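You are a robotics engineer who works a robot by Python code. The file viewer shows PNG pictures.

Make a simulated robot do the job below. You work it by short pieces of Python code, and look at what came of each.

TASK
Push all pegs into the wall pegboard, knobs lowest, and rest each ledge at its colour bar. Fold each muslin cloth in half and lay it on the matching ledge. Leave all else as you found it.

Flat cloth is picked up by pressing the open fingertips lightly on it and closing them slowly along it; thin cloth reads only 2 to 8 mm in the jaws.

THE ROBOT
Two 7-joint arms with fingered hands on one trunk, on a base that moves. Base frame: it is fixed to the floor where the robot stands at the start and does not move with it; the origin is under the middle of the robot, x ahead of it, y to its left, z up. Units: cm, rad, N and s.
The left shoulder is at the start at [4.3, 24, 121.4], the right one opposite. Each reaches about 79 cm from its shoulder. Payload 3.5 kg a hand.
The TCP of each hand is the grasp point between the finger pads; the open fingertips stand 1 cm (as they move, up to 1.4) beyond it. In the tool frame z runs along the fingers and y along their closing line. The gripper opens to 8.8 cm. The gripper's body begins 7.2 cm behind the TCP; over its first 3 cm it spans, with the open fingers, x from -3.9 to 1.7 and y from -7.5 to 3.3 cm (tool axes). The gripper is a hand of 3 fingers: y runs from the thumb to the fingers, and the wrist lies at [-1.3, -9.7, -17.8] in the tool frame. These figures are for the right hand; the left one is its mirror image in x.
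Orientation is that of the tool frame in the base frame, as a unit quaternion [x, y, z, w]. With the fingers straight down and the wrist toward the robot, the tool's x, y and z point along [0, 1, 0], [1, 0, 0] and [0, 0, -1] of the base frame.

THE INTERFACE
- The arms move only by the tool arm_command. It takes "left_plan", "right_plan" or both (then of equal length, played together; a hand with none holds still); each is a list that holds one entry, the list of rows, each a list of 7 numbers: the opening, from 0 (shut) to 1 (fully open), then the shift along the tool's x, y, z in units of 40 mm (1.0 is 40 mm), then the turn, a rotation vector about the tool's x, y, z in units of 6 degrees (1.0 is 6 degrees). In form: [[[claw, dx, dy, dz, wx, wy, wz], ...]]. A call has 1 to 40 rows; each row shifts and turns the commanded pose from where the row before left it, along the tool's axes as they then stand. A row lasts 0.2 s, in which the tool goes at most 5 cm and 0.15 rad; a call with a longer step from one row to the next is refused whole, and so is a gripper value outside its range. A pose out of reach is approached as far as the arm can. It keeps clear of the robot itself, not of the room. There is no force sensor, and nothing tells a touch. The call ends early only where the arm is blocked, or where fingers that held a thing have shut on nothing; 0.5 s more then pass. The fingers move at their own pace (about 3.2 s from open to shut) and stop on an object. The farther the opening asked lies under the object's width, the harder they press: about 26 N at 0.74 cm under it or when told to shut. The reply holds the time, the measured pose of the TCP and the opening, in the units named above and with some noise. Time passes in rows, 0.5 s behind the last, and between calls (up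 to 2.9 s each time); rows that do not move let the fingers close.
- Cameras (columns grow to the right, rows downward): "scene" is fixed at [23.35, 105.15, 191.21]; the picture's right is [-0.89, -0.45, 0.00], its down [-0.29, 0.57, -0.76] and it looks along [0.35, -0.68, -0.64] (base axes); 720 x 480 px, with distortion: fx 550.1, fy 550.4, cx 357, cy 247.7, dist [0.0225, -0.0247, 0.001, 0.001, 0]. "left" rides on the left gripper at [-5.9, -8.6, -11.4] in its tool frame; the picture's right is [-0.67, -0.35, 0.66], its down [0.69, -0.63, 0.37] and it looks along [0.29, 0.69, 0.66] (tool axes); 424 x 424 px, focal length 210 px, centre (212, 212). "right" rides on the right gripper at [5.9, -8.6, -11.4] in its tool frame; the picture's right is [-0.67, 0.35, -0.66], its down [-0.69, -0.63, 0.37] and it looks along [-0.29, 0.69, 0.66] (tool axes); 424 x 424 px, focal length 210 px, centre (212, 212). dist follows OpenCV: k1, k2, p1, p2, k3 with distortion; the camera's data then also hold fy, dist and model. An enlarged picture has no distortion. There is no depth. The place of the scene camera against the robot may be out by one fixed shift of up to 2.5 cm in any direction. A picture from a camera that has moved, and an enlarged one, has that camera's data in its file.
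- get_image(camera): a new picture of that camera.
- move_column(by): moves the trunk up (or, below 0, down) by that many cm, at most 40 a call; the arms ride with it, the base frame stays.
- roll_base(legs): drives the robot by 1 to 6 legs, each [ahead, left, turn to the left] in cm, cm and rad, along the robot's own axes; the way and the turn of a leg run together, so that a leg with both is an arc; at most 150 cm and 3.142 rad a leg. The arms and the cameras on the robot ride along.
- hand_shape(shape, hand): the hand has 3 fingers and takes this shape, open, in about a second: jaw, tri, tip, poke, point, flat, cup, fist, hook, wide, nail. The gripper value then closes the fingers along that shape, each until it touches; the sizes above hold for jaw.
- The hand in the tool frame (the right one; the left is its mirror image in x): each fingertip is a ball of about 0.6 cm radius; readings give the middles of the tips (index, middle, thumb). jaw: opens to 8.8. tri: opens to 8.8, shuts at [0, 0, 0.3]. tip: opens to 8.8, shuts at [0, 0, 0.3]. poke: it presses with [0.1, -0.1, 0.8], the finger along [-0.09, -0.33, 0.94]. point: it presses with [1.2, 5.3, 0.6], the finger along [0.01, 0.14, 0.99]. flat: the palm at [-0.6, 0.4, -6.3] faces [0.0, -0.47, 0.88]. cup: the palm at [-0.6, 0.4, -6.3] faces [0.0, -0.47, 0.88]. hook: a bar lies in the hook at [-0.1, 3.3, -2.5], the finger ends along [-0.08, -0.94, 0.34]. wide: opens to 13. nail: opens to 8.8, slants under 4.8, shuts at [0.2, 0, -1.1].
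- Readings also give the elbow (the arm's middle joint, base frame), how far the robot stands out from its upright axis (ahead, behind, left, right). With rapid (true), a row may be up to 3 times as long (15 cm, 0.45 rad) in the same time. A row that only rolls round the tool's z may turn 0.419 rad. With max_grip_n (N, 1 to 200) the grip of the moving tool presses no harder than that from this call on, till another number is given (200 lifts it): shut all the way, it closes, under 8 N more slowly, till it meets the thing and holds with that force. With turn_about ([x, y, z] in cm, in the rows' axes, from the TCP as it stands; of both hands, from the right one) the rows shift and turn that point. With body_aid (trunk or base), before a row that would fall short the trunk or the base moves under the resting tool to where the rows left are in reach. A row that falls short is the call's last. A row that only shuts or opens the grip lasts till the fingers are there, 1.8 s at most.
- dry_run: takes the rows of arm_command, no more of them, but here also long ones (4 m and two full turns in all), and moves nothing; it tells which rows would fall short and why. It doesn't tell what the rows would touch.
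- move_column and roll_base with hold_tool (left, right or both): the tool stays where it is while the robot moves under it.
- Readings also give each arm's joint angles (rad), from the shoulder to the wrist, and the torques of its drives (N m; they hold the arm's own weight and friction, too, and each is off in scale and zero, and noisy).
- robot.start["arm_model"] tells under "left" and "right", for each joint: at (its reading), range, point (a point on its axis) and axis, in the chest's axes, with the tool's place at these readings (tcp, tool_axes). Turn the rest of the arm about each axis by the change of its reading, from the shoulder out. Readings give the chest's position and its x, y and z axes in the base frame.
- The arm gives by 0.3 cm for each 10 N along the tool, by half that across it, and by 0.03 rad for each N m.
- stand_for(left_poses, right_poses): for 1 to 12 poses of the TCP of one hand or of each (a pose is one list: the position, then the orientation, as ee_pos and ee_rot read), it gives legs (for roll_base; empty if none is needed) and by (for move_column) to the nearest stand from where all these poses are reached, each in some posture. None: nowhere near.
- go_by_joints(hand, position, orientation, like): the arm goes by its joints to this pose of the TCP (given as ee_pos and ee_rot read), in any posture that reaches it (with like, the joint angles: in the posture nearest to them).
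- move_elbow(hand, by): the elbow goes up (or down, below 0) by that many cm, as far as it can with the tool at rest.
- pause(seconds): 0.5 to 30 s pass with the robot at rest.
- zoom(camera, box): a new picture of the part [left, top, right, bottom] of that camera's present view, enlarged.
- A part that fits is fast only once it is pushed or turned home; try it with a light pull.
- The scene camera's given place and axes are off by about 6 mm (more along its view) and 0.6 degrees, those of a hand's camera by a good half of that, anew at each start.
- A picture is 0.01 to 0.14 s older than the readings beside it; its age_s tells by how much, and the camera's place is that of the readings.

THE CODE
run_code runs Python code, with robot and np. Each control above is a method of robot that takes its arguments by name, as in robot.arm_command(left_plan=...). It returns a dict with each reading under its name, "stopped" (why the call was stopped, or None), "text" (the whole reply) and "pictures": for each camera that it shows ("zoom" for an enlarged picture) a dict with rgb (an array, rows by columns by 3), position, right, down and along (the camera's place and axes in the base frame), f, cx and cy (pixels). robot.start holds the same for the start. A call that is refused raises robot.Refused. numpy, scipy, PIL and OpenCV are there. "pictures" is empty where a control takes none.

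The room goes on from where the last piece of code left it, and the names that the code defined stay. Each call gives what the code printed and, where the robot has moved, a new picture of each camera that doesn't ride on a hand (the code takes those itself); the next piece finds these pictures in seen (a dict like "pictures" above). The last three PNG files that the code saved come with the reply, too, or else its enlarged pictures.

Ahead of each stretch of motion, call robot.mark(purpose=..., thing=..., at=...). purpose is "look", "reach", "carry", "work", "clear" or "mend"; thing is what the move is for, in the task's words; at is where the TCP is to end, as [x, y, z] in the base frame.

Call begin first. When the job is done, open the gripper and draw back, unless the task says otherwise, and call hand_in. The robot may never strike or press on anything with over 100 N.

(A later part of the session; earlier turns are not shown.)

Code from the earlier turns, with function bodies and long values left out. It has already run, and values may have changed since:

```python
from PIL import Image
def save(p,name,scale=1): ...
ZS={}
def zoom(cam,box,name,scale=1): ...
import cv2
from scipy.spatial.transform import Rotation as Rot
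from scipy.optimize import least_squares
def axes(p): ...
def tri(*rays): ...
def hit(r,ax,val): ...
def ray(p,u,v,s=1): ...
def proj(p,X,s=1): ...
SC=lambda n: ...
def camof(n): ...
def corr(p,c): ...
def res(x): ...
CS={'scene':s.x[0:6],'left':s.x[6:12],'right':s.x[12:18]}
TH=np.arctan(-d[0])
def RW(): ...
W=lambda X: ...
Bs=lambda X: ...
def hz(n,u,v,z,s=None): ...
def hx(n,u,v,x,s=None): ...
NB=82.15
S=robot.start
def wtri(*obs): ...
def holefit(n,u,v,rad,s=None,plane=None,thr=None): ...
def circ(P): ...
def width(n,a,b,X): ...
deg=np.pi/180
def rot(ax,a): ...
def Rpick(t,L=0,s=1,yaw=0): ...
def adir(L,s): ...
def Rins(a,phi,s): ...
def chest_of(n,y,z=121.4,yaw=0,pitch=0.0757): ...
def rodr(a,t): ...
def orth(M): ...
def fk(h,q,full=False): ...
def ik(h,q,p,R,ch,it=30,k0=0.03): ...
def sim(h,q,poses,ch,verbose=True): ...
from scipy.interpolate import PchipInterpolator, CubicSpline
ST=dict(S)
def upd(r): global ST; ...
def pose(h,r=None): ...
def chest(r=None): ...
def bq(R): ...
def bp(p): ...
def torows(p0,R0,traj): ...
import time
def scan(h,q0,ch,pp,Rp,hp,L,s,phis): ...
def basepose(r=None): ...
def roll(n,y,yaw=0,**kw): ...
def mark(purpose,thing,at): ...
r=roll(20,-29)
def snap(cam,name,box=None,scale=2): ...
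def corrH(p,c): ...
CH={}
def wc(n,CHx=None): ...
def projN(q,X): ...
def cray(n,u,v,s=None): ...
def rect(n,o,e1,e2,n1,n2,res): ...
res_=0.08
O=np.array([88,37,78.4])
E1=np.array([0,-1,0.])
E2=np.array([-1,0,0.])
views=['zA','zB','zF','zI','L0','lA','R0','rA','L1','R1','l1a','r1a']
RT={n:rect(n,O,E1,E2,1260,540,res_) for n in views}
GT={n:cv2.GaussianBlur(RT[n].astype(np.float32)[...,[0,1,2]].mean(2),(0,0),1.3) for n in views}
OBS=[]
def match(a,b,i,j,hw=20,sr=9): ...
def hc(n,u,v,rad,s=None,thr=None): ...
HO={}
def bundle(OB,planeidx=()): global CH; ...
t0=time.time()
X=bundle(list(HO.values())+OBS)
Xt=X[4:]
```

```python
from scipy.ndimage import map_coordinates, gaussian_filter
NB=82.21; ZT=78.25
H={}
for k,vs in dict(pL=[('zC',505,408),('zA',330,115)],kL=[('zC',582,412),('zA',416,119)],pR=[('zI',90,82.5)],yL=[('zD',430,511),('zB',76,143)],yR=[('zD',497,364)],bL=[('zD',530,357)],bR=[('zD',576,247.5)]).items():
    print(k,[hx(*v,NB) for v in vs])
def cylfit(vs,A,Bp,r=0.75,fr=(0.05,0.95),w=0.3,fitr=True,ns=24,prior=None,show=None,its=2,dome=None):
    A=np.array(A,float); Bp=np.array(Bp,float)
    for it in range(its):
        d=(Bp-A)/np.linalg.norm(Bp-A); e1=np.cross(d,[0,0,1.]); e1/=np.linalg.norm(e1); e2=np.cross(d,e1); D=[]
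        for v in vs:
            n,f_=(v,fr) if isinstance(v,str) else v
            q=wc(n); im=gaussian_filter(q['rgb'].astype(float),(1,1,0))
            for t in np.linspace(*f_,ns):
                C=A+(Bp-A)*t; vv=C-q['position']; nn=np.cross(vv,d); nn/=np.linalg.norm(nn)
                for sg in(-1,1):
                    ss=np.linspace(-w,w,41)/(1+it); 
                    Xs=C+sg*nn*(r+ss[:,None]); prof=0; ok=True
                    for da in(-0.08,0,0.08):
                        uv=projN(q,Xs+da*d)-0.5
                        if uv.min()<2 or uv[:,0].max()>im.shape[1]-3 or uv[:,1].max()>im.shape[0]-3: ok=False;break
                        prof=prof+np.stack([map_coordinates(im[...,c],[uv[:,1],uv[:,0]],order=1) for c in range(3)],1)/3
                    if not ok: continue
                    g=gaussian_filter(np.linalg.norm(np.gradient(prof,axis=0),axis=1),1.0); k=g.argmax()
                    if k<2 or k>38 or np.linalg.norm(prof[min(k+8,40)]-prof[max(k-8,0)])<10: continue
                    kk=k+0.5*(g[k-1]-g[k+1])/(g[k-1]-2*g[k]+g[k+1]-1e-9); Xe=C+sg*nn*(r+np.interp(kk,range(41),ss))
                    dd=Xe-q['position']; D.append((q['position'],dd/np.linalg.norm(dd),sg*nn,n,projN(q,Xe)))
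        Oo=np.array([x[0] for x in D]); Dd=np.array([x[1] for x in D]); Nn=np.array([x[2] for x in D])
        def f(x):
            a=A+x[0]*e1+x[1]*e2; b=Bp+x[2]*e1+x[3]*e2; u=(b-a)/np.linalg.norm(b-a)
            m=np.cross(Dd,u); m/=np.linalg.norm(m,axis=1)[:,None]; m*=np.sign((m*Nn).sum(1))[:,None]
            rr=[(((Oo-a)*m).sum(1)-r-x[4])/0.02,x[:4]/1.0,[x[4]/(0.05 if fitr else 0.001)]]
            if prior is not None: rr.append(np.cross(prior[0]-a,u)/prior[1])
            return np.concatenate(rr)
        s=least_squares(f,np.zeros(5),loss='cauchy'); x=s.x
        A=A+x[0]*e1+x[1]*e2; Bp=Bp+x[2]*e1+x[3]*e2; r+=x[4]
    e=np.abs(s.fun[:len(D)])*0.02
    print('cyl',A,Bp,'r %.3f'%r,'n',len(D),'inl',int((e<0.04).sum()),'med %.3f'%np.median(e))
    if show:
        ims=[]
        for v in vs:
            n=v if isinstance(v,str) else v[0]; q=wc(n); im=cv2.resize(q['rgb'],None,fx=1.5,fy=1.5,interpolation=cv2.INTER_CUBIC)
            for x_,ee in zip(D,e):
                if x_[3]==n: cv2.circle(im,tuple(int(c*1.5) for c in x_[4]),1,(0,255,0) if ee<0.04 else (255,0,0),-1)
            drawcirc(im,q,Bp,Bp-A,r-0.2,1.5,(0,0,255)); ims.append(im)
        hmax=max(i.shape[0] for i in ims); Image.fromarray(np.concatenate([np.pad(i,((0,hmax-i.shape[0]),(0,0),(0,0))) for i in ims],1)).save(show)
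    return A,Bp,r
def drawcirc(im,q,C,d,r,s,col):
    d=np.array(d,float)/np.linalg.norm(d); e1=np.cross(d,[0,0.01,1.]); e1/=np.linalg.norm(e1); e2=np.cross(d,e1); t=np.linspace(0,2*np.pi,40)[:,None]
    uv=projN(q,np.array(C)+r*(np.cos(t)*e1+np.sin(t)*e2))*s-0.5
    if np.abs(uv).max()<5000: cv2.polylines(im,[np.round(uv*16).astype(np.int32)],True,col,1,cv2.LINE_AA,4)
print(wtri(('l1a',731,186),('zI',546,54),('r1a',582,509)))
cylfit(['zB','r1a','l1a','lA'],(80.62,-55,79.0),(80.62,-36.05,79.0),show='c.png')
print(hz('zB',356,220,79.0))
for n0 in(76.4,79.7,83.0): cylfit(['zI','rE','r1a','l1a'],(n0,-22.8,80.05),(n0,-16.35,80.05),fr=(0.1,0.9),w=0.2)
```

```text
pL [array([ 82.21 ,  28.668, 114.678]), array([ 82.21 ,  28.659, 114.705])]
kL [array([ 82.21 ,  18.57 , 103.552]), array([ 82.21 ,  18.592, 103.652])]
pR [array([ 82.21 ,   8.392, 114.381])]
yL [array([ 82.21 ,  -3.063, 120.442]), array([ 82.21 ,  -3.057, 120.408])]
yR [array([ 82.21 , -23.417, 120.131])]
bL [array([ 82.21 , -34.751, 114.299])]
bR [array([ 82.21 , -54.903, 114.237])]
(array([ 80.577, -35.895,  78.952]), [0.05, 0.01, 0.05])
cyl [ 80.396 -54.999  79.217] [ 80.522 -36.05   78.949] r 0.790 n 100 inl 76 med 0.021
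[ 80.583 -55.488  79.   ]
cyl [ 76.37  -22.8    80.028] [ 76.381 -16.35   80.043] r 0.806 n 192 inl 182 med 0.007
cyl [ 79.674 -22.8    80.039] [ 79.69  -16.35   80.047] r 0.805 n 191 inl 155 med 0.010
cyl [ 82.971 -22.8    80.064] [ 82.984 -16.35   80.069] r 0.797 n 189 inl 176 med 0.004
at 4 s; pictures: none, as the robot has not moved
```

```python
CMD={}
def opening(h): return ST[h+'_opening']
GR={'left':1.0,'right':1.0}
def mkpath(p0,R0,g0,wps,v=16,w=0.6,N=None,ease=0.3):
    P=[np.array(p0,float)];Rs=[R0];G=[g0];T=[0]
    for wp in wps:
        p=P[-1] if wp[0] is None else np.array(wp[0],float); R=Rs[-1] if len(wp)<2 or wp[1] is None else wp[1]; g=G[-1] if len(wp)<3 or wp[2] is None else wp[2]/8.8
        vv=wp[3] if len(wp)>3 else v
        T.append(T[-1]+max(np.linalg.norm(p-P[-1])/vv,Rot.from_matrix(Rs[-1].T@R).magnitude()/w,0.05)); P.append(p);Rs.append(R);G.append(g)
    T=np.array(T); Rm=Rot.from_matrix(np.array(Rs)).mean().as_matrix()
    RV=np.array([Rot.from_matrix(Rm.T@R).as_rotvec() for R in Rs])
    fp=PchipInterpolator(T,np.array(P)); fr=PchipInterpolator(T,RV)
    n=N or max(2,int(np.ceil((T[-1]+ease)/0.2)))
    while True:
        tt=np.linspace(0,1,2001); a=min(0.45,ease/(n*0.2)); vel=np.minimum(1,np.minimum(tt+1e-3,1-tt+1e-3)/a) if a>0 else np.ones_like(tt); s=np.cumsum(vel); s=(s-s[0])/(s[-1]-s[0])
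        ts=np.interp(np.arange(1,n+1)/n,tt,s)*T[-1]
        tr=[(fp(t),Rm@Rot.from_rotvec(fr(t)).as_matrix(),G[min(len(G)-1,int(np.searchsorted(T,t-1e-9)))]) for t in ts]
        rows=np.array(torows(P[0],R0,tr))
        if np.linalg.norm(rows[:,1:4],axis=1).max()*4<4.9 and np.linalg.norm(rows[:,4:],axis=1).max()*6*deg<0.147: return tr
        if N: raise ValueError('too fast')
        n+=1
# --- clearance model (wall frame)
BOX={'table':([46,-61.6,74],[86,35,ZT]),'board':([NB,-61.5,98.5],[86,34.7,132.3]),'wall':([86,-200,0],[100,200,250]),'stack':([47.7,-61.8,78.3],[76.8,-45.9,84.0]),'teal':([72,-100,105],[86,-63.5,114]),'dresser':([50,-130,0],[86,-63,83])}
CAP={}
def handpts(h,op):
    m=1 if h=='right' else -1; y=op/2+0.6
    L=[('wrist',(-1.3,-9.7,-17.8),6),('flange',(-1.3,-5.6,-12.3),4.3),('palm',(-0.6,-2,-9),2.2),('mcp',(0,1.2,-7.3),2.1),('cam',(5.9,-8.6,-11.4),2.7),('thb',(-0.3,-3.8-0.1*op,-7.5),1.8),('th2',(0,-y-0.9+0.1*op,-2.8),0.9),('thumb',(0,-y,0.3),0.6),
       ('pip',(0.5,max(y+0.3,3.0),-3.6),0.85),('pip',(-1.2,max(y+0.3,3.0),-3.6),0.85),('idx',(0.5,y,0.3),0.6),('mid',(-0.9,y,0.3),0.6)]
    return [(n,np.array([m*c[0],c[1],c[2]]),r) for n,c,r in L]
def dobj(x,skip=()):
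    out=[]
    for k,(lo,hi) in BOX.items():
        if k not in skip: out.append((np.linalg.norm(np.maximum(0,np.maximum(np.array(lo)-x,x-np.array(hi)))),k))
    for k,(a,b,r) in CAP.items():
        if k in skip: continue
        t=np.clip((x-a)@(b-a)/((b-a)@(b-a)),0,1); out.append((np.linalg.norm(x-a-t*(b-a))-r,k))
    return out
def check(h,tr,held=None,skip=(),lim=1.5,q=None,ch=None):
    q=np.array(ST[h+'_joint angles']) if q is None else q; ch=ch or chest(); worst={}; op=opening(h); emax=0; smax=0
    for i,(p,R,g) in enumerate(tr):
        op+=np.clip(g*8.8-op,-0.55,0.55) if held is None else 0
        q1,e,er,el=ik(h,q,p,R,ch,it=8); smax=max(smax,np.abs(q1-q).max()); q=q1; emax=max(emax,e+20*er)
        pts=[(n,p+R@c,r) for n,c,r in handpts(h,op)]; wr=pts[0][1]
        pts+=[('fore',wr+(el-wr)*t,5.2) for t in(0.25,0.5,0.75,1)]
        if held is not None: pts+=[('held',p+R@c,r) for c,r in held]
        for n,x,r in pts:
            for d,k in dobj(x,skip):
                if d-r<lim and d-r<worst.get((n,k),(9,))[0]: worst[(n,k)]=(round(float(d-r),2),i)
    print(h,'rows',len(tr),'ikerr %.2f step %.2f'%(emax,smax),'q',np.round(q,2),'elb',np.round(el),'near:',worst)
    return q
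def plan(h,wps,cmd=False,**kw):
    p0,R0=CMD[h] if cmd else pose(h); return p0,R0,mkpath(p0,R0,GR[h],wps,**kw)
def run(plans,dry=False,**kw):
    n=max(len(pl[2]) for pl in plans.values()); rows={}
    for h,(p0,R0,tr) in plans.items(): rows[h]=torows(p0,R0,tr+[tr[-1]]*(n-len(tr)))
    if dry:
        r=robot.dry_run(**{h+'_plan':[rows[h][:40]] for h in rows}); print('dry:',r['text'].split('\n')[0:3] if 'every row' not in r['text'] else 'ok'); return r
    for k in range(0,n,40):
        r=upd(robot.arm_command(**{h+'_plan':[rows[h][k:k+40]] for h in rows},**kw))
        if r['stopped']: break
    for h,(p0,R0,tr) in plans.items():
        CMD[h]=(tr[-1][0],tr[-1][1]); GR[h]=tr[-1][2]; rep(h)
    if r['stopped']: print('STOPPED',r['stopped'])
    return r
def rep(h):
    p,R=pose(h); e=Rot.from_matrix(R@CMD[h][1].T).as_rotvec()/deg
    print(h,'t',ST['t'],'p',np.round(p,2),'err',np.round(p-CMD[h][0],2),np.round(e,1),'open',opening(h),'q',np.round(ST[h+'_joint angles'],2),'tq',ST[h+'_joint torques'],'tips',ST[h+'_fingertips'])
def go(h,wps,cmd=False,grip=None,held=None,skip=(),do=True,**kw):
    pl=plan(h,wps,cmd,**kw); check(h,pl[2],held,skip)
    r=run({h:pl},dry=True)
    if not do or 'every row' not in r['text']: return None
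    return run({h:pl},**({'max_grip_n':grip} if grip else {}))
def tipsW(h):
    p,R=pose(h); return np.array(ST[h+'_fingertips'])@R.T+p
Rg=Rpick(3,12,-1); Pg=np.array([80.57,-43.7,79.05])
mark('reach','loose peg',Pg-Rg[:,2]*3.5)
go('right',[((76,-42,91),Rpick(3,8,-1),3.0),(Pg-Rg[:,2]*3.5,Rg,3.0,8)],v=10,do=False)
```

```text
right rows 14 ikerr 0.00 step 0.08 q [ 0.72  0.22 -0.5   1.24  0.35 -1.44  1.02] elb [ 45. -56.  99.] near: {}
dry: ok
at 4 s; pictures: scene
```

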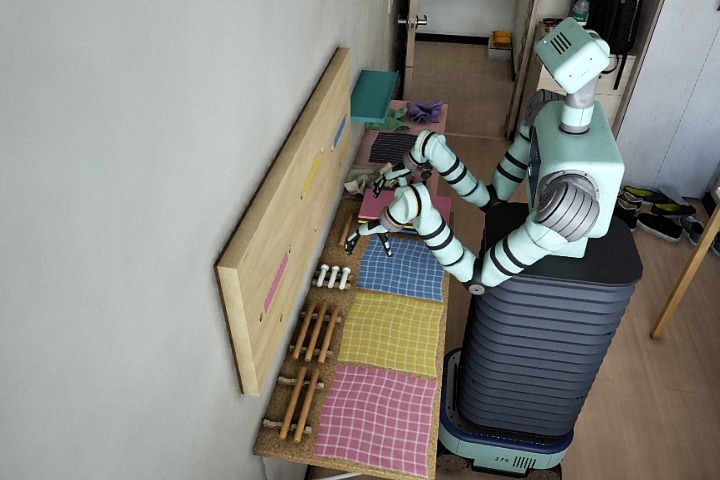

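```python
go('right',[((76,-42,91),Rpick(3,8,-1),3.0),(Pg-Rg[:,2]*3.5,Rg,3.0,8)],v=10)
print(tipsW('right'))
snap('right','R2'); snap('scene','z2',[320,160,440,260],1.5)
```

```text
right rows 14 ikerr 0.00 step 0.08 q [ 0.72  0.22 -0.5   1.24  0.35 -1.44  1.02] elb [ 45. -56.  99.] near: {}
dry: ok
right t 7.9 p [ 80.27 -42.96  82.68] err [-0.12  0.01  0.21] [ 0.1  0.  -0. ] open 3.03 q [ 0.72  0.25 -0.54  1.27  0.39 -1.46  1.05] tq [13.13, 1.47, 2.58, 4.31, -0.22, 0.07, 0.09] tips [[0.51, 2.1, 0.35], [-0.81, 2.08, 0.25], [-0.05, -2.16, 0.23]]
[[ 82.391 -42.538  82.342]
 [ 82.351 -43.809  82.712]
 [ 78.125 -43.058  82.353]]
at 8 s; pictures: scene, R2.png, z2.png
```

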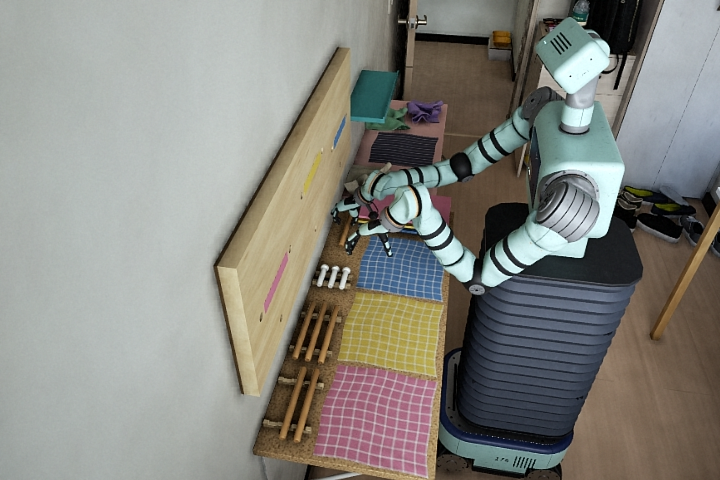

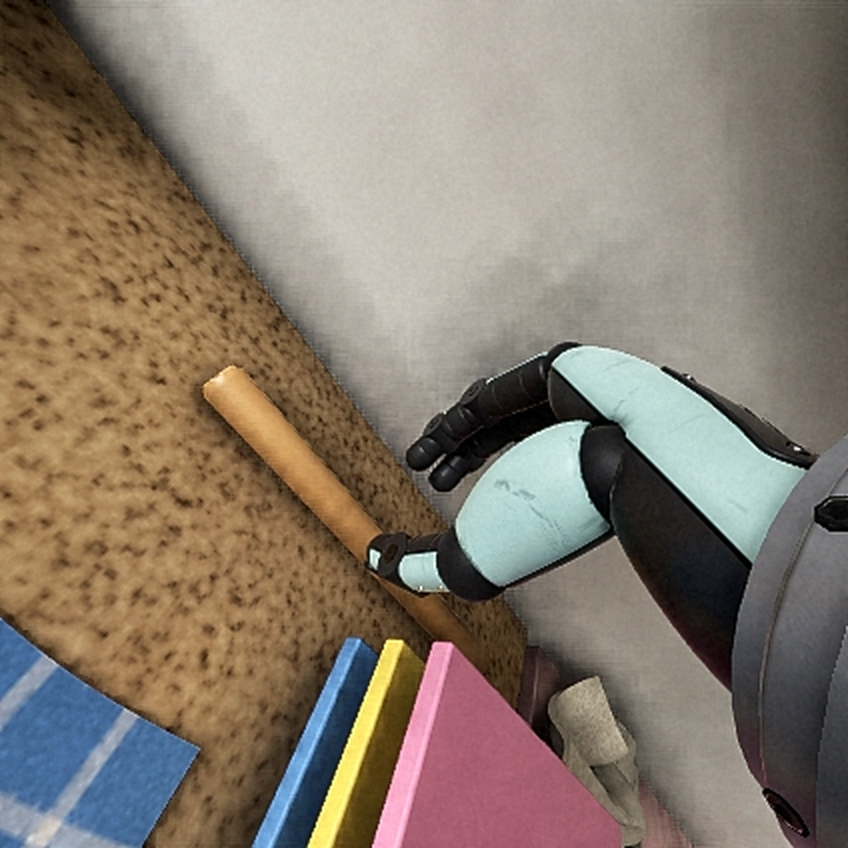

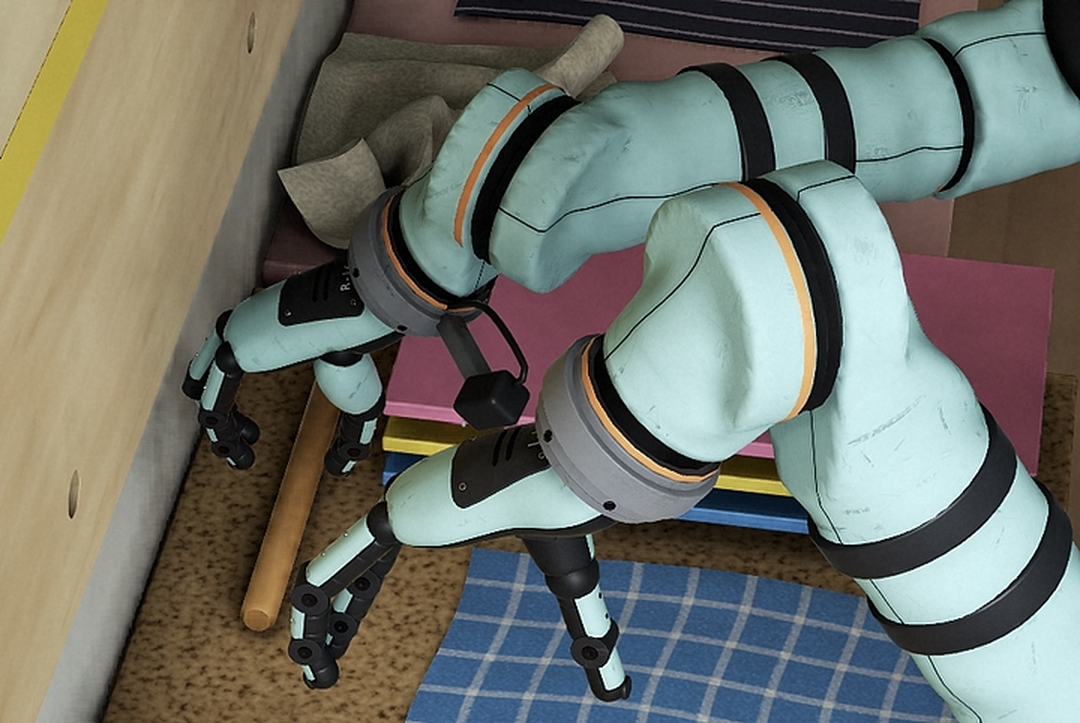

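```python
def fkW(h,r=None):
    r=r or ST; c=chest(r); X,T=fk(h,r[h+'_joint angles']); return c[0]+c[1]@X,c[1]@T
for h in('left','right'):
    for r in(S,ZS['R1']['st'],ST):
        p,R=pose(h,r); print(h,R.T@(p-fkW(h,r)[0]))
p,R=pose('right')
def toolplane(n,u,v,xt,h='right'):
    p,R=pose(h,ZS[n]['st']); o,d=cray(n,u,v); return hit((R.T@(o-p),R.T@d),0,xt)
for nm,u,v,xt in [('idx tip',241,458,0.5),('idx dip',222,436,0.6),('idx pip',208,410,0.7),('idx mcp',226,356,0.8),('mid pip',193,385,-1.2),('mid mcp',226,325,-1.4),('th tip',336,464,0),('th ip',349,455,0),('th mcp',360,410,0),('th base',345,375,0),('cam',492,400,5.9),('flange',385,262,-1.3)]:
    print(nm,toolplane('z2',u,v,xt))
cylfit(['zB','r1a','l1a',('R2',(0.6,0.97))],(80.57,-55.2,79.05),(80.57,-35.9,79.05),r=0.8,w=0.2,fitr=False)
```

```text
left [0.014 0.212 0.212]
left [0.032 0.191 0.25 ]
left [0.034 0.181 0.269]
right [0.01  0.174 0.21 ]
right [0.009 0.205 0.171]
right [0.104 0.154 0.203]
idx tip [0.5   2.227 0.061]
idx dip [ 0.6    3.049 -1.371]
idx pip [ 0.7    3.631 -3.107]
idx mcp [ 0.8    2.757 -6.973]
mid pip [-1.2    4.724 -2.387]
mid mcp [-1.4    3.224 -6.459]
th tip [-0.    -1.975  0.074]
th ip [ 0.    -2.553 -0.681]
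th mcp [ 0.    -3.001 -3.83 ]
th base [-0.    -2.31  -5.984]
cam [  5.9    -9.459 -12.65 ]
flange [ -1.3    -3.707 -12.054]
cyl [ 80.431 -55.2    79.167] [ 80.524 -35.9    78.904] r 0.793 n 128 inl 94 med 0.020
at 8 s; pictures: none, as the robot has not moved
```

```python
def handpts(h,op):
    m=1 if h=='right' else -1; y=op/2+0.6; k=np.interp(op,[0,3,8.8],[3.9,4.6,5.5])
    L=[('wrist',(-1.3,-9.7,-17.8),6),('flange',(-1.3,-5.0,-12.2),4.0),('palm',(-0.6,-1,-8.5),2.0),('mcp',(0.8,2.6,-7),0.9),('mcp',(-1.4,3.0,-6.5),0.9),('cam',(6.1,-9.4,-12.5),2.3),('thb',(0,-2.2-0.1*op,-6),1.6),('th2',(0,-y*0.55-1.85,-3.8),1.0),('thip',(0,-y*0.85-0.75,-0.9),0.75),('thumb',(0,-y,0.25),0.6),
       ('ipip',(0.7,k-1,-3.1),0.7),('mpip',(-1.4,k,-2.4),0.65),('idx',(0.5,y,0.3),0.6),('mid',(-0.85,y,0.3),0.6)]
    return [(n,np.array([m*c[0],c[1],c[2]]),r) for n,c,r in L]
def hold(h,n,g=None):
    p,R=CMD[h]; return [(p,R,GR[h] if g is None else g/8.8)]*n
Rg=Rpick(8,12,-1); Pg=np.array([80.52,-43.7,79.17])-Rg[:,2]*0.28
mark('reach','loose peg',Pg)
p0,R0_,tr=plan('right',[(Pg-Rg[:,2]*1.5,Rg,2.7,5),(Pg,Rg,2.7,4)])
check('right',tr); tr+=[(Pg,Rg,0.0)]
run({'right':(p0,R0_,tr)}); print(tipsW('right'))
snap('right','R3'); snap('scene','z3',[320,175,440,255],1.5)
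```

```text
right rows 6 ikerr 0.00 step 0.06 q [ 0.69  0.27 -0.63  1.2   0.24 -1.26  1.13] elb [ 45. -57.  99.] near: {('mpip', 'wall'): (0.75, 5), ('thumb', 'table'): (0.08, 5), ('idx', 'table'): (0.47, 5), ('mid', 'table'): (0.75, 5), ('thip', 'table'): (0.98, 5)}
right t 11.1 p [ 80.43 -43.6   80.15] err [-0.05  0.04  0.71] [ 0.2 -0.2 -0. ] open 0.7 q [ 0.68  0.26 -0.6   1.23  0.24 -1.28  1.1 ] tq [4.93, 0.7, 0.04, 0.3, 1.22, -0.02, 0.02] tips [[0.52, 0.73, 0.35], [-0.89, 0.11, -0.13], [-0.03, -0.22, -0.14]]
[[ 81.22  -43.161  79.81 ]
 [ 80.496 -44.443  80.472]
 [ 80.194 -43.599  80.26 ]]
at 11 s; pictures: scene, R3.png, z3.png
```

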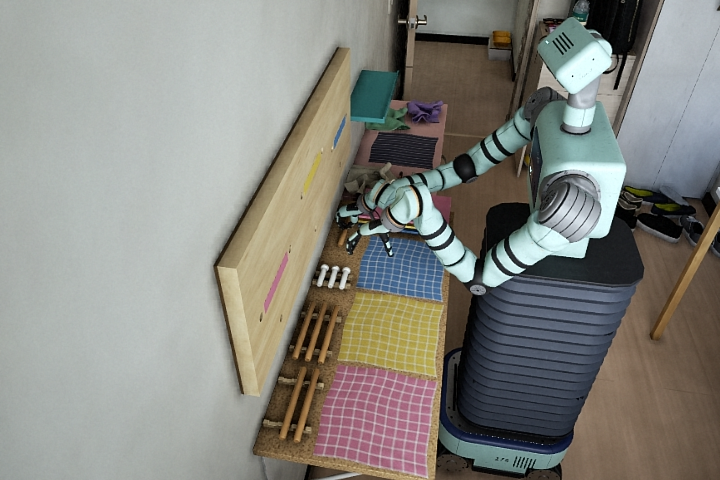

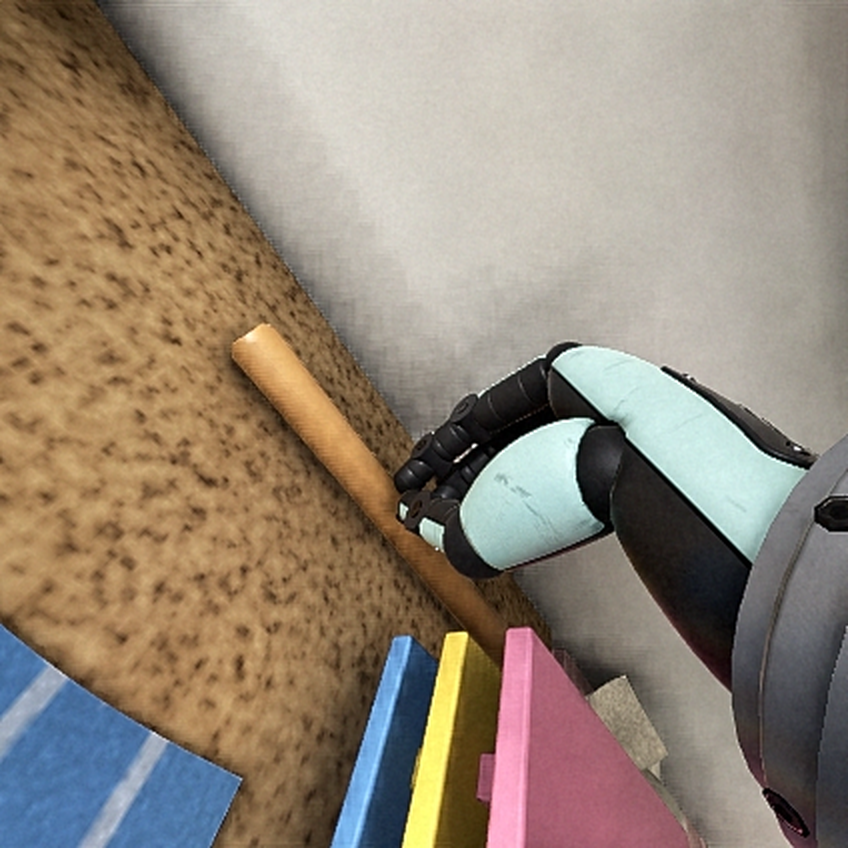

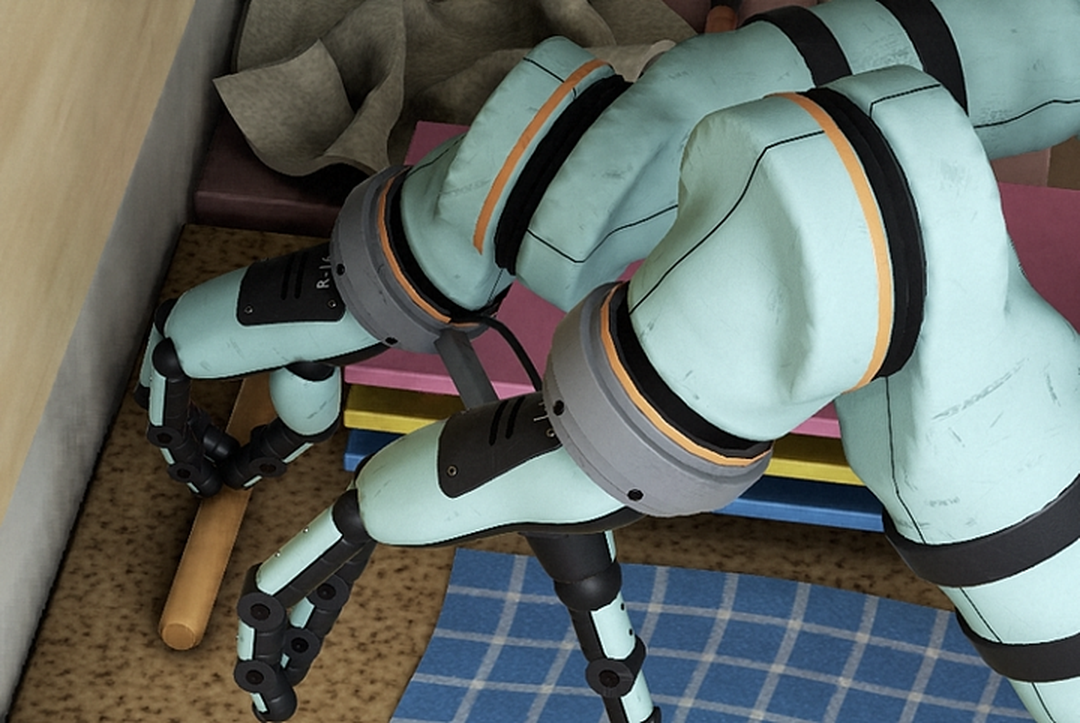

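```python
Rg=Rpick(3,0,-1); Pg=np.array([80.52,-43.3,78.85])-Rg[:,2]*0.28
mark('mend','loose peg',Pg)
p0,R0_=CMD['right']
tr=[(p0+[0,0,0.7],R0_,2.8/8.8)]*1+[(p0+[0,0,0.9],R0_,2.8/8.8)]*1
tr+=mkpath(tr[-1][0],R0_,2.8/8.8,[(Pg+[0,0,0.9],Rg,2.8),(Pg,Rg,2.8,2.5)],w=0.4)
check('right',tr)
run({'right':(p0,R0_,tr)}); print(tipsW('right'))
snap('right','R4'); snap('scene','z4',[320,175,440,255],1.5)
```

```text
right rows 9 ikerr 0.00 step 0.09 q [ 0.7   0.31 -0.56  1.16  0.48 -1.15  1.  ] elb [ 45. -58.  99.] near: {('thumb', 'table'): (-0.07, 8), ('mpip', 'wall'): (0.42, 5), ('idx', 'table'): (0.08, 8), ('mid', 'table'): (0.08, 8), ('ipip', 'wall'): (1.41, 8), ('thb', 'stack'): (1.33, 8), ('thip', 'table'): (0.9, 8)}
right t 13.2 p [ 80.57 -43.36  79.15] err [ 0.06 -0.06  0.02] [-0.1  0.1 -0.3] open 2.77 q [ 0.68  0.31 -0.55  1.2   0.47 -1.18  1.  ] tq [12.19, 1.65, 2.13, 4.2, -0.12, 0.17, 0.1] tips [[0.57, 1.92, 0.34], [-0.88, 2.03, 0.32], [0.01, -2.1, 0.31]]
[[ 82.506 -42.797  78.908]
 [ 82.608 -44.248  78.936]
 [ 78.487 -43.338  78.733]]
at 13 s; pictures: scene, R4.png, z4.png
```

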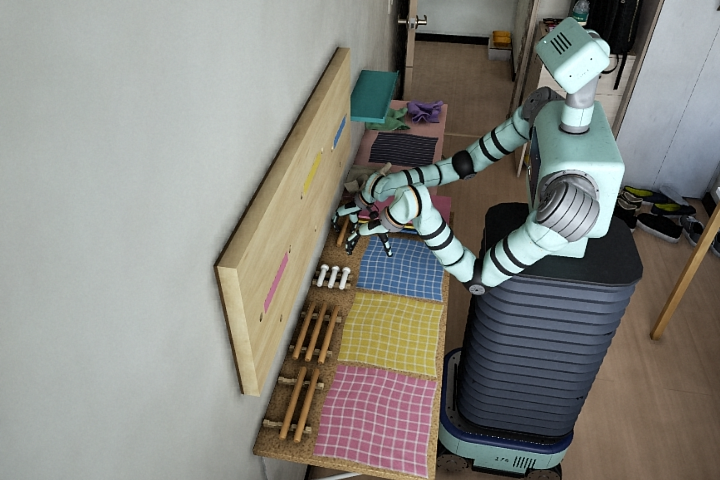

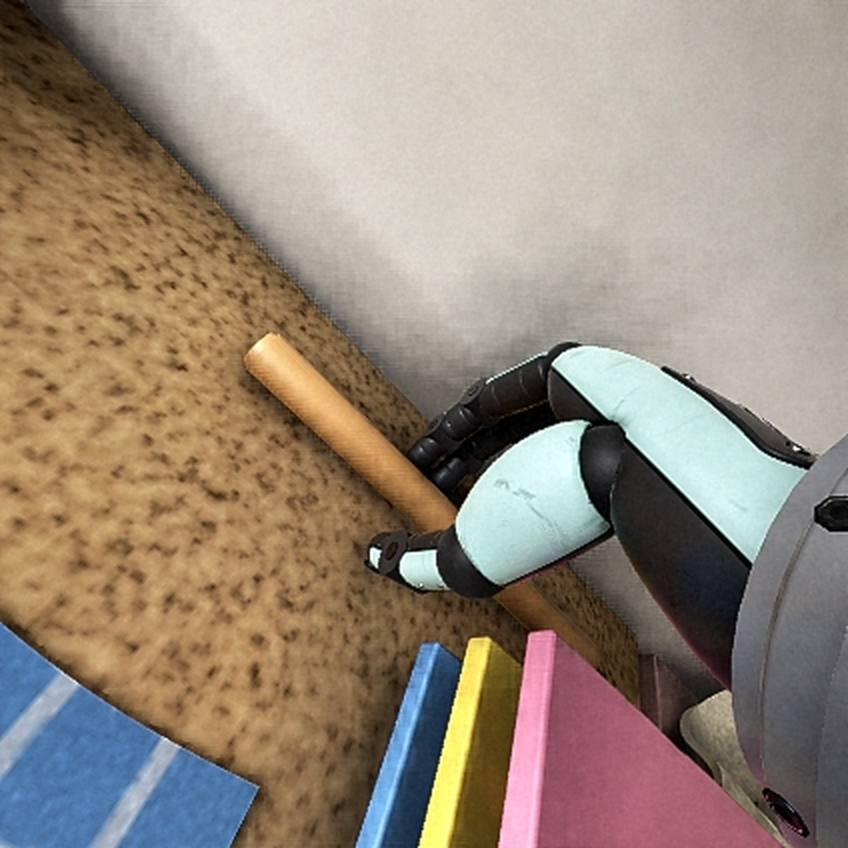

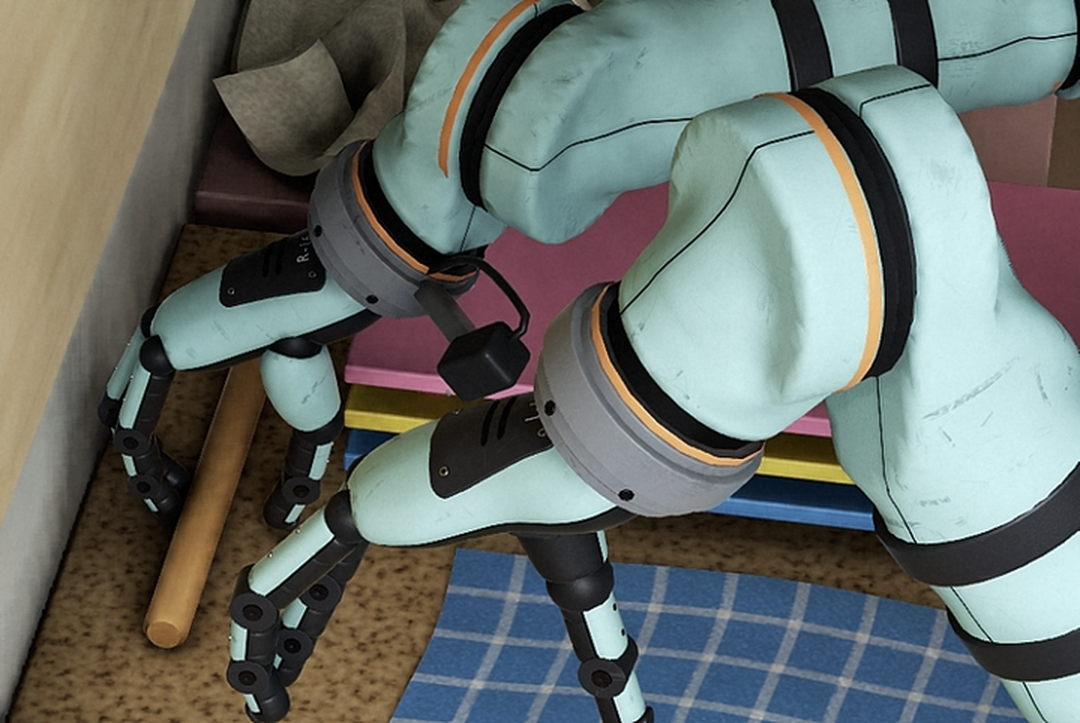

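```python
mark('reach','loose peg',Pg)
p0,R0_=CMD['right']; p1=p0+[0.1,0,-0.1]
run({'right':(p0,R0_,[(p1,R0_,GR['right']),(p1,R0_,0.0),(p1,R0_,0.0)])},max_grip_n=8); print(tipsW('right'))
snap('right','R5',[130,150,330,350]); snap('scene','z5',[320,175,440,255],1.5)
```

```text
right t 15.1 p [ 80.63 -43.36  79.08] err [ 0.03 -0.06  0.05] [-0.   0.1 -0.3] open 1.11 q [ 0.69  0.31 -0.55  1.19  0.47 -1.17  1.  ] tq [11.64, 2.73, 2.51, 3.63, -0.2, 0.16, 0.1] tips [[0.47, 1.01, 0.3], [-0.92, 1.08, 0.34], [-0.03, -1.45, 0.23]]
[[ 81.658 -42.891  78.831]
 [ 81.723 -44.281  78.795]
 [ 79.195 -43.379  78.778]]
at 15 s; pictures: scene, R5.png, z5.png
```

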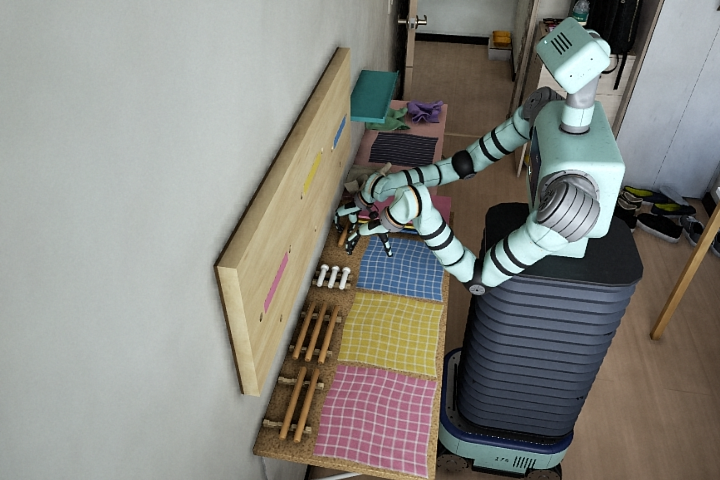

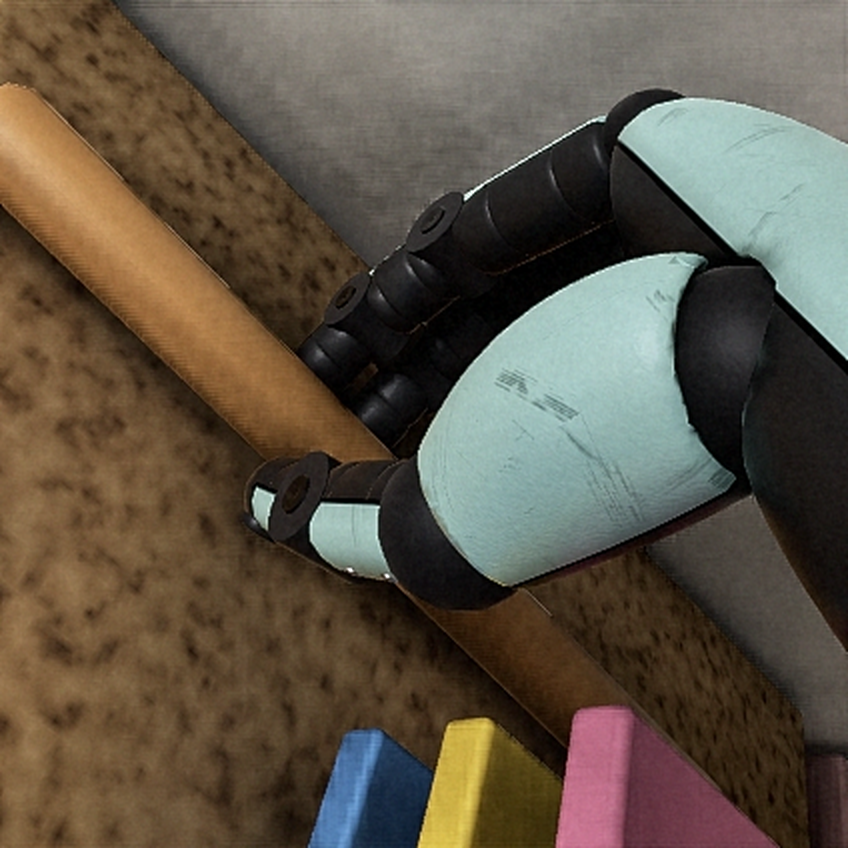

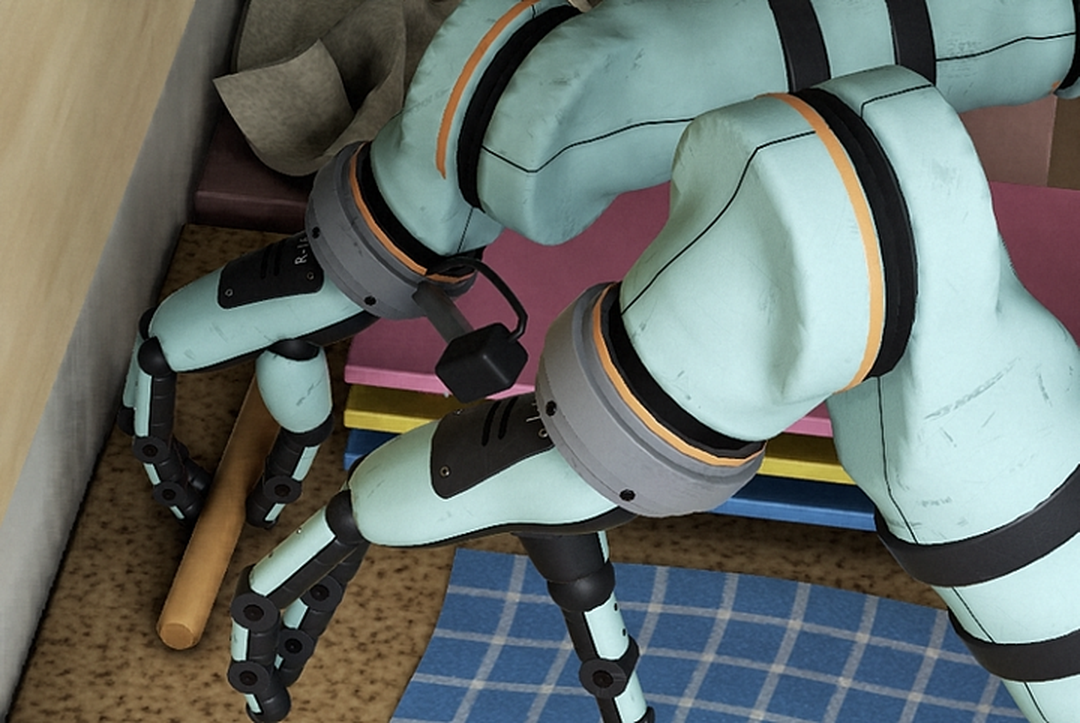

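```python
print('teal',wtri(('rB',815,671),('zD',706,253)),wtri(('rB',766,697),('zD',701,272)),hx('rB',688,548,86),hx('rB',589,597,86))
H={'kR':[-44.735,103.28],'kM':[-13.16,103.29],'kL':[18.4,103.3],'pR':[8.33,114.33],'pL':[28.4,114.35],'yL':[-3.15,120.25],'yR':[-23.25,120.22],'bL':[-34.72,114.3],'bR':[-54.78,114.29]}
H={k:np.array([NB]+v) for k,v in H.items()}
def inhand(h,A,Bp,r=None):
    p,R=pose(h,r); return R.T@(A-p),R.T@(Bp-p)
A_,B_,_=cylfit([('z5',(0.02,0.4)),('R5',(0.02,0.35)),('R5',(0.6,0.8))],(80.55,-35.9,79.05),(80.4,-55.2,79.05),r=0.8,w=0.3,fitr=False,show='c.png',its=3)
PEG=inhand('right',A_,B_); print(PEG)
```

```text
teal (array([ 71.643, -65.794, 109.053]), [0.2, 0.2]) (array([ 72.043, -66.63 , 106.73 ]), [0.01, 0.01]) [ 86.    -66.948 106.918] [ 86.    -66.89  101.214]
cyl [ 80.978 -35.902  78.824] [ 80.067 -55.202  78.89 ] r 0.801 n 129 inl 119 med 0.007
(array([7.456, 0.297, 0.27 ]), array([-11.849,  -0.516,   0.167]))
at 15 s; pictures: none, as the robot has not moved
```

```python
BOX['teal']=([71.5,-100,101],[86,-65.7,109.2])
def heldpts(PEG,r=0.8,n=7): return [(PEG[0]+(PEG[1]-PEG[0])*t,r) for t in np.linspace(0.04,0.96,n)]
def inspose(PEG,hole,gap,phi,s):
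    R=Rins(PEG[1]-PEG[0],phi,s); return hole-[gap,0,0]-R@PEG[1],R
pi_,Ri=inspose(PEG,H['bR'],1.5,3,-1)
p0,R0_=pose('right')
wps=[(p0+[-0.6,0,3],R0_,0,7),((75.5,-44,90),Rpick(5,0,-1,10),0),((68,-49.5,105),Rpick(4,0,-1,60),0),(pi_-[1.5,0,0.3],Ri,0),(pi_,Ri,0,4)]
mark('carry','loose peg',pi_)
go('right',wps,held=heldpts(PEG),grip=20,do=False)
```

```text
right rows 22 ikerr 0.00 step 0.19 q [ 1.06  1.02 -0.36  1.47  2.67 -2.18 -0.15] elb [ 47. -74. 118.] near: {('thb', 'stack'): (1.49, 0), ('thip', 'table'): (1.18, 0), ('thumb', 'table'): (0.21, 0), ('mpip', 'wall'): (0.71, 0), ('idx', 'table'): (0.27, 0), ('mid', 'table'): (0.27, 0), ('held', 'table'): (0.06, 0), ('held', 'stack'): (1.26, 3), ('held', 'board'): (1.47, 21)}
dry: ok
at 15 s; pictures: scene
```

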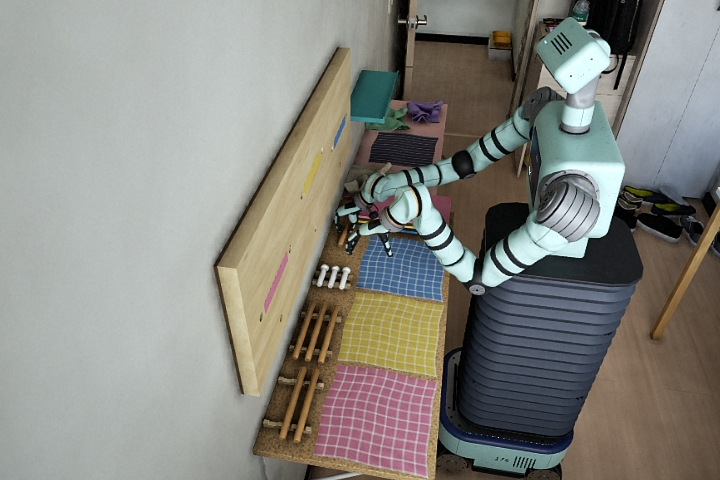

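```python
go('right',wps,held=heldpts(PEG),grip=20)
def around(cam,X,half,name,scale=2):
    full=snap(cam,name+'_f',None,0); uv=projN(wc(name+'_f'),np.array(X,float))
    if cam=='scene': hw,hh,Wd,Ht=half*1.5,half,720,480
    else: hw,hh,Wd,Ht=half,half,424,424
    x0=np.clip(uv[0]-hw,0,Wd-2*hw); y0=np.clip(uv[1]-hh,0,Ht-2*hh)
    return snap(cam,name,[int(x0),int(y0),int(x0+2*hw),int(y0+2*hh)],scale)
around('scene',H['bR']-[6,0,0],40,'z6',1.5); around('right',H['bR']-[4,0,0],70,'R6'); save(ZS['R6_f'],'R6f.png',2)
```

```text
right rows 22 ikerr 0.00 step 0.19 q [ 1.06  1.02 -0.36  1.47  2.67 -2.18 -0.15] elb [ 47. -74. 118.] near: {('thb', 'stack'): (1.49, 0), ('thip', 'table'): (1.18, 0), ('thumb', 'table'): (0.21, 0), ('mpip', 'wall'): (0.71, 0), ('idx', 'table'): (0.27, 0), ('mid', 'table'): (0.27, 0), ('held', 'table'): (0.06, 0), ('held', 'stack'): (1.26, 3), ('held', 'board'): (1.47, 21)}
dry: ok
right t 20.4 p [ 68.78 -54.82 114.47] err [-0.07 -0.04 -0.05] [ 0.  -0.2 -0. ] open 0.85 q [ 1.05  1.03 -0.34  1.49  2.67 -2.18 -0.14] tq [12.72, 6.55, 4.48, 1.62, 0.36, 0.36, 0.1] tips [[0.61, 0.93, 0.32], [-0.88, 0.9, 0.39], [-0.08, -1.28, 0.33]]
at 20 s; pictures: scene, z6.png, R6.png, R6f.png
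```

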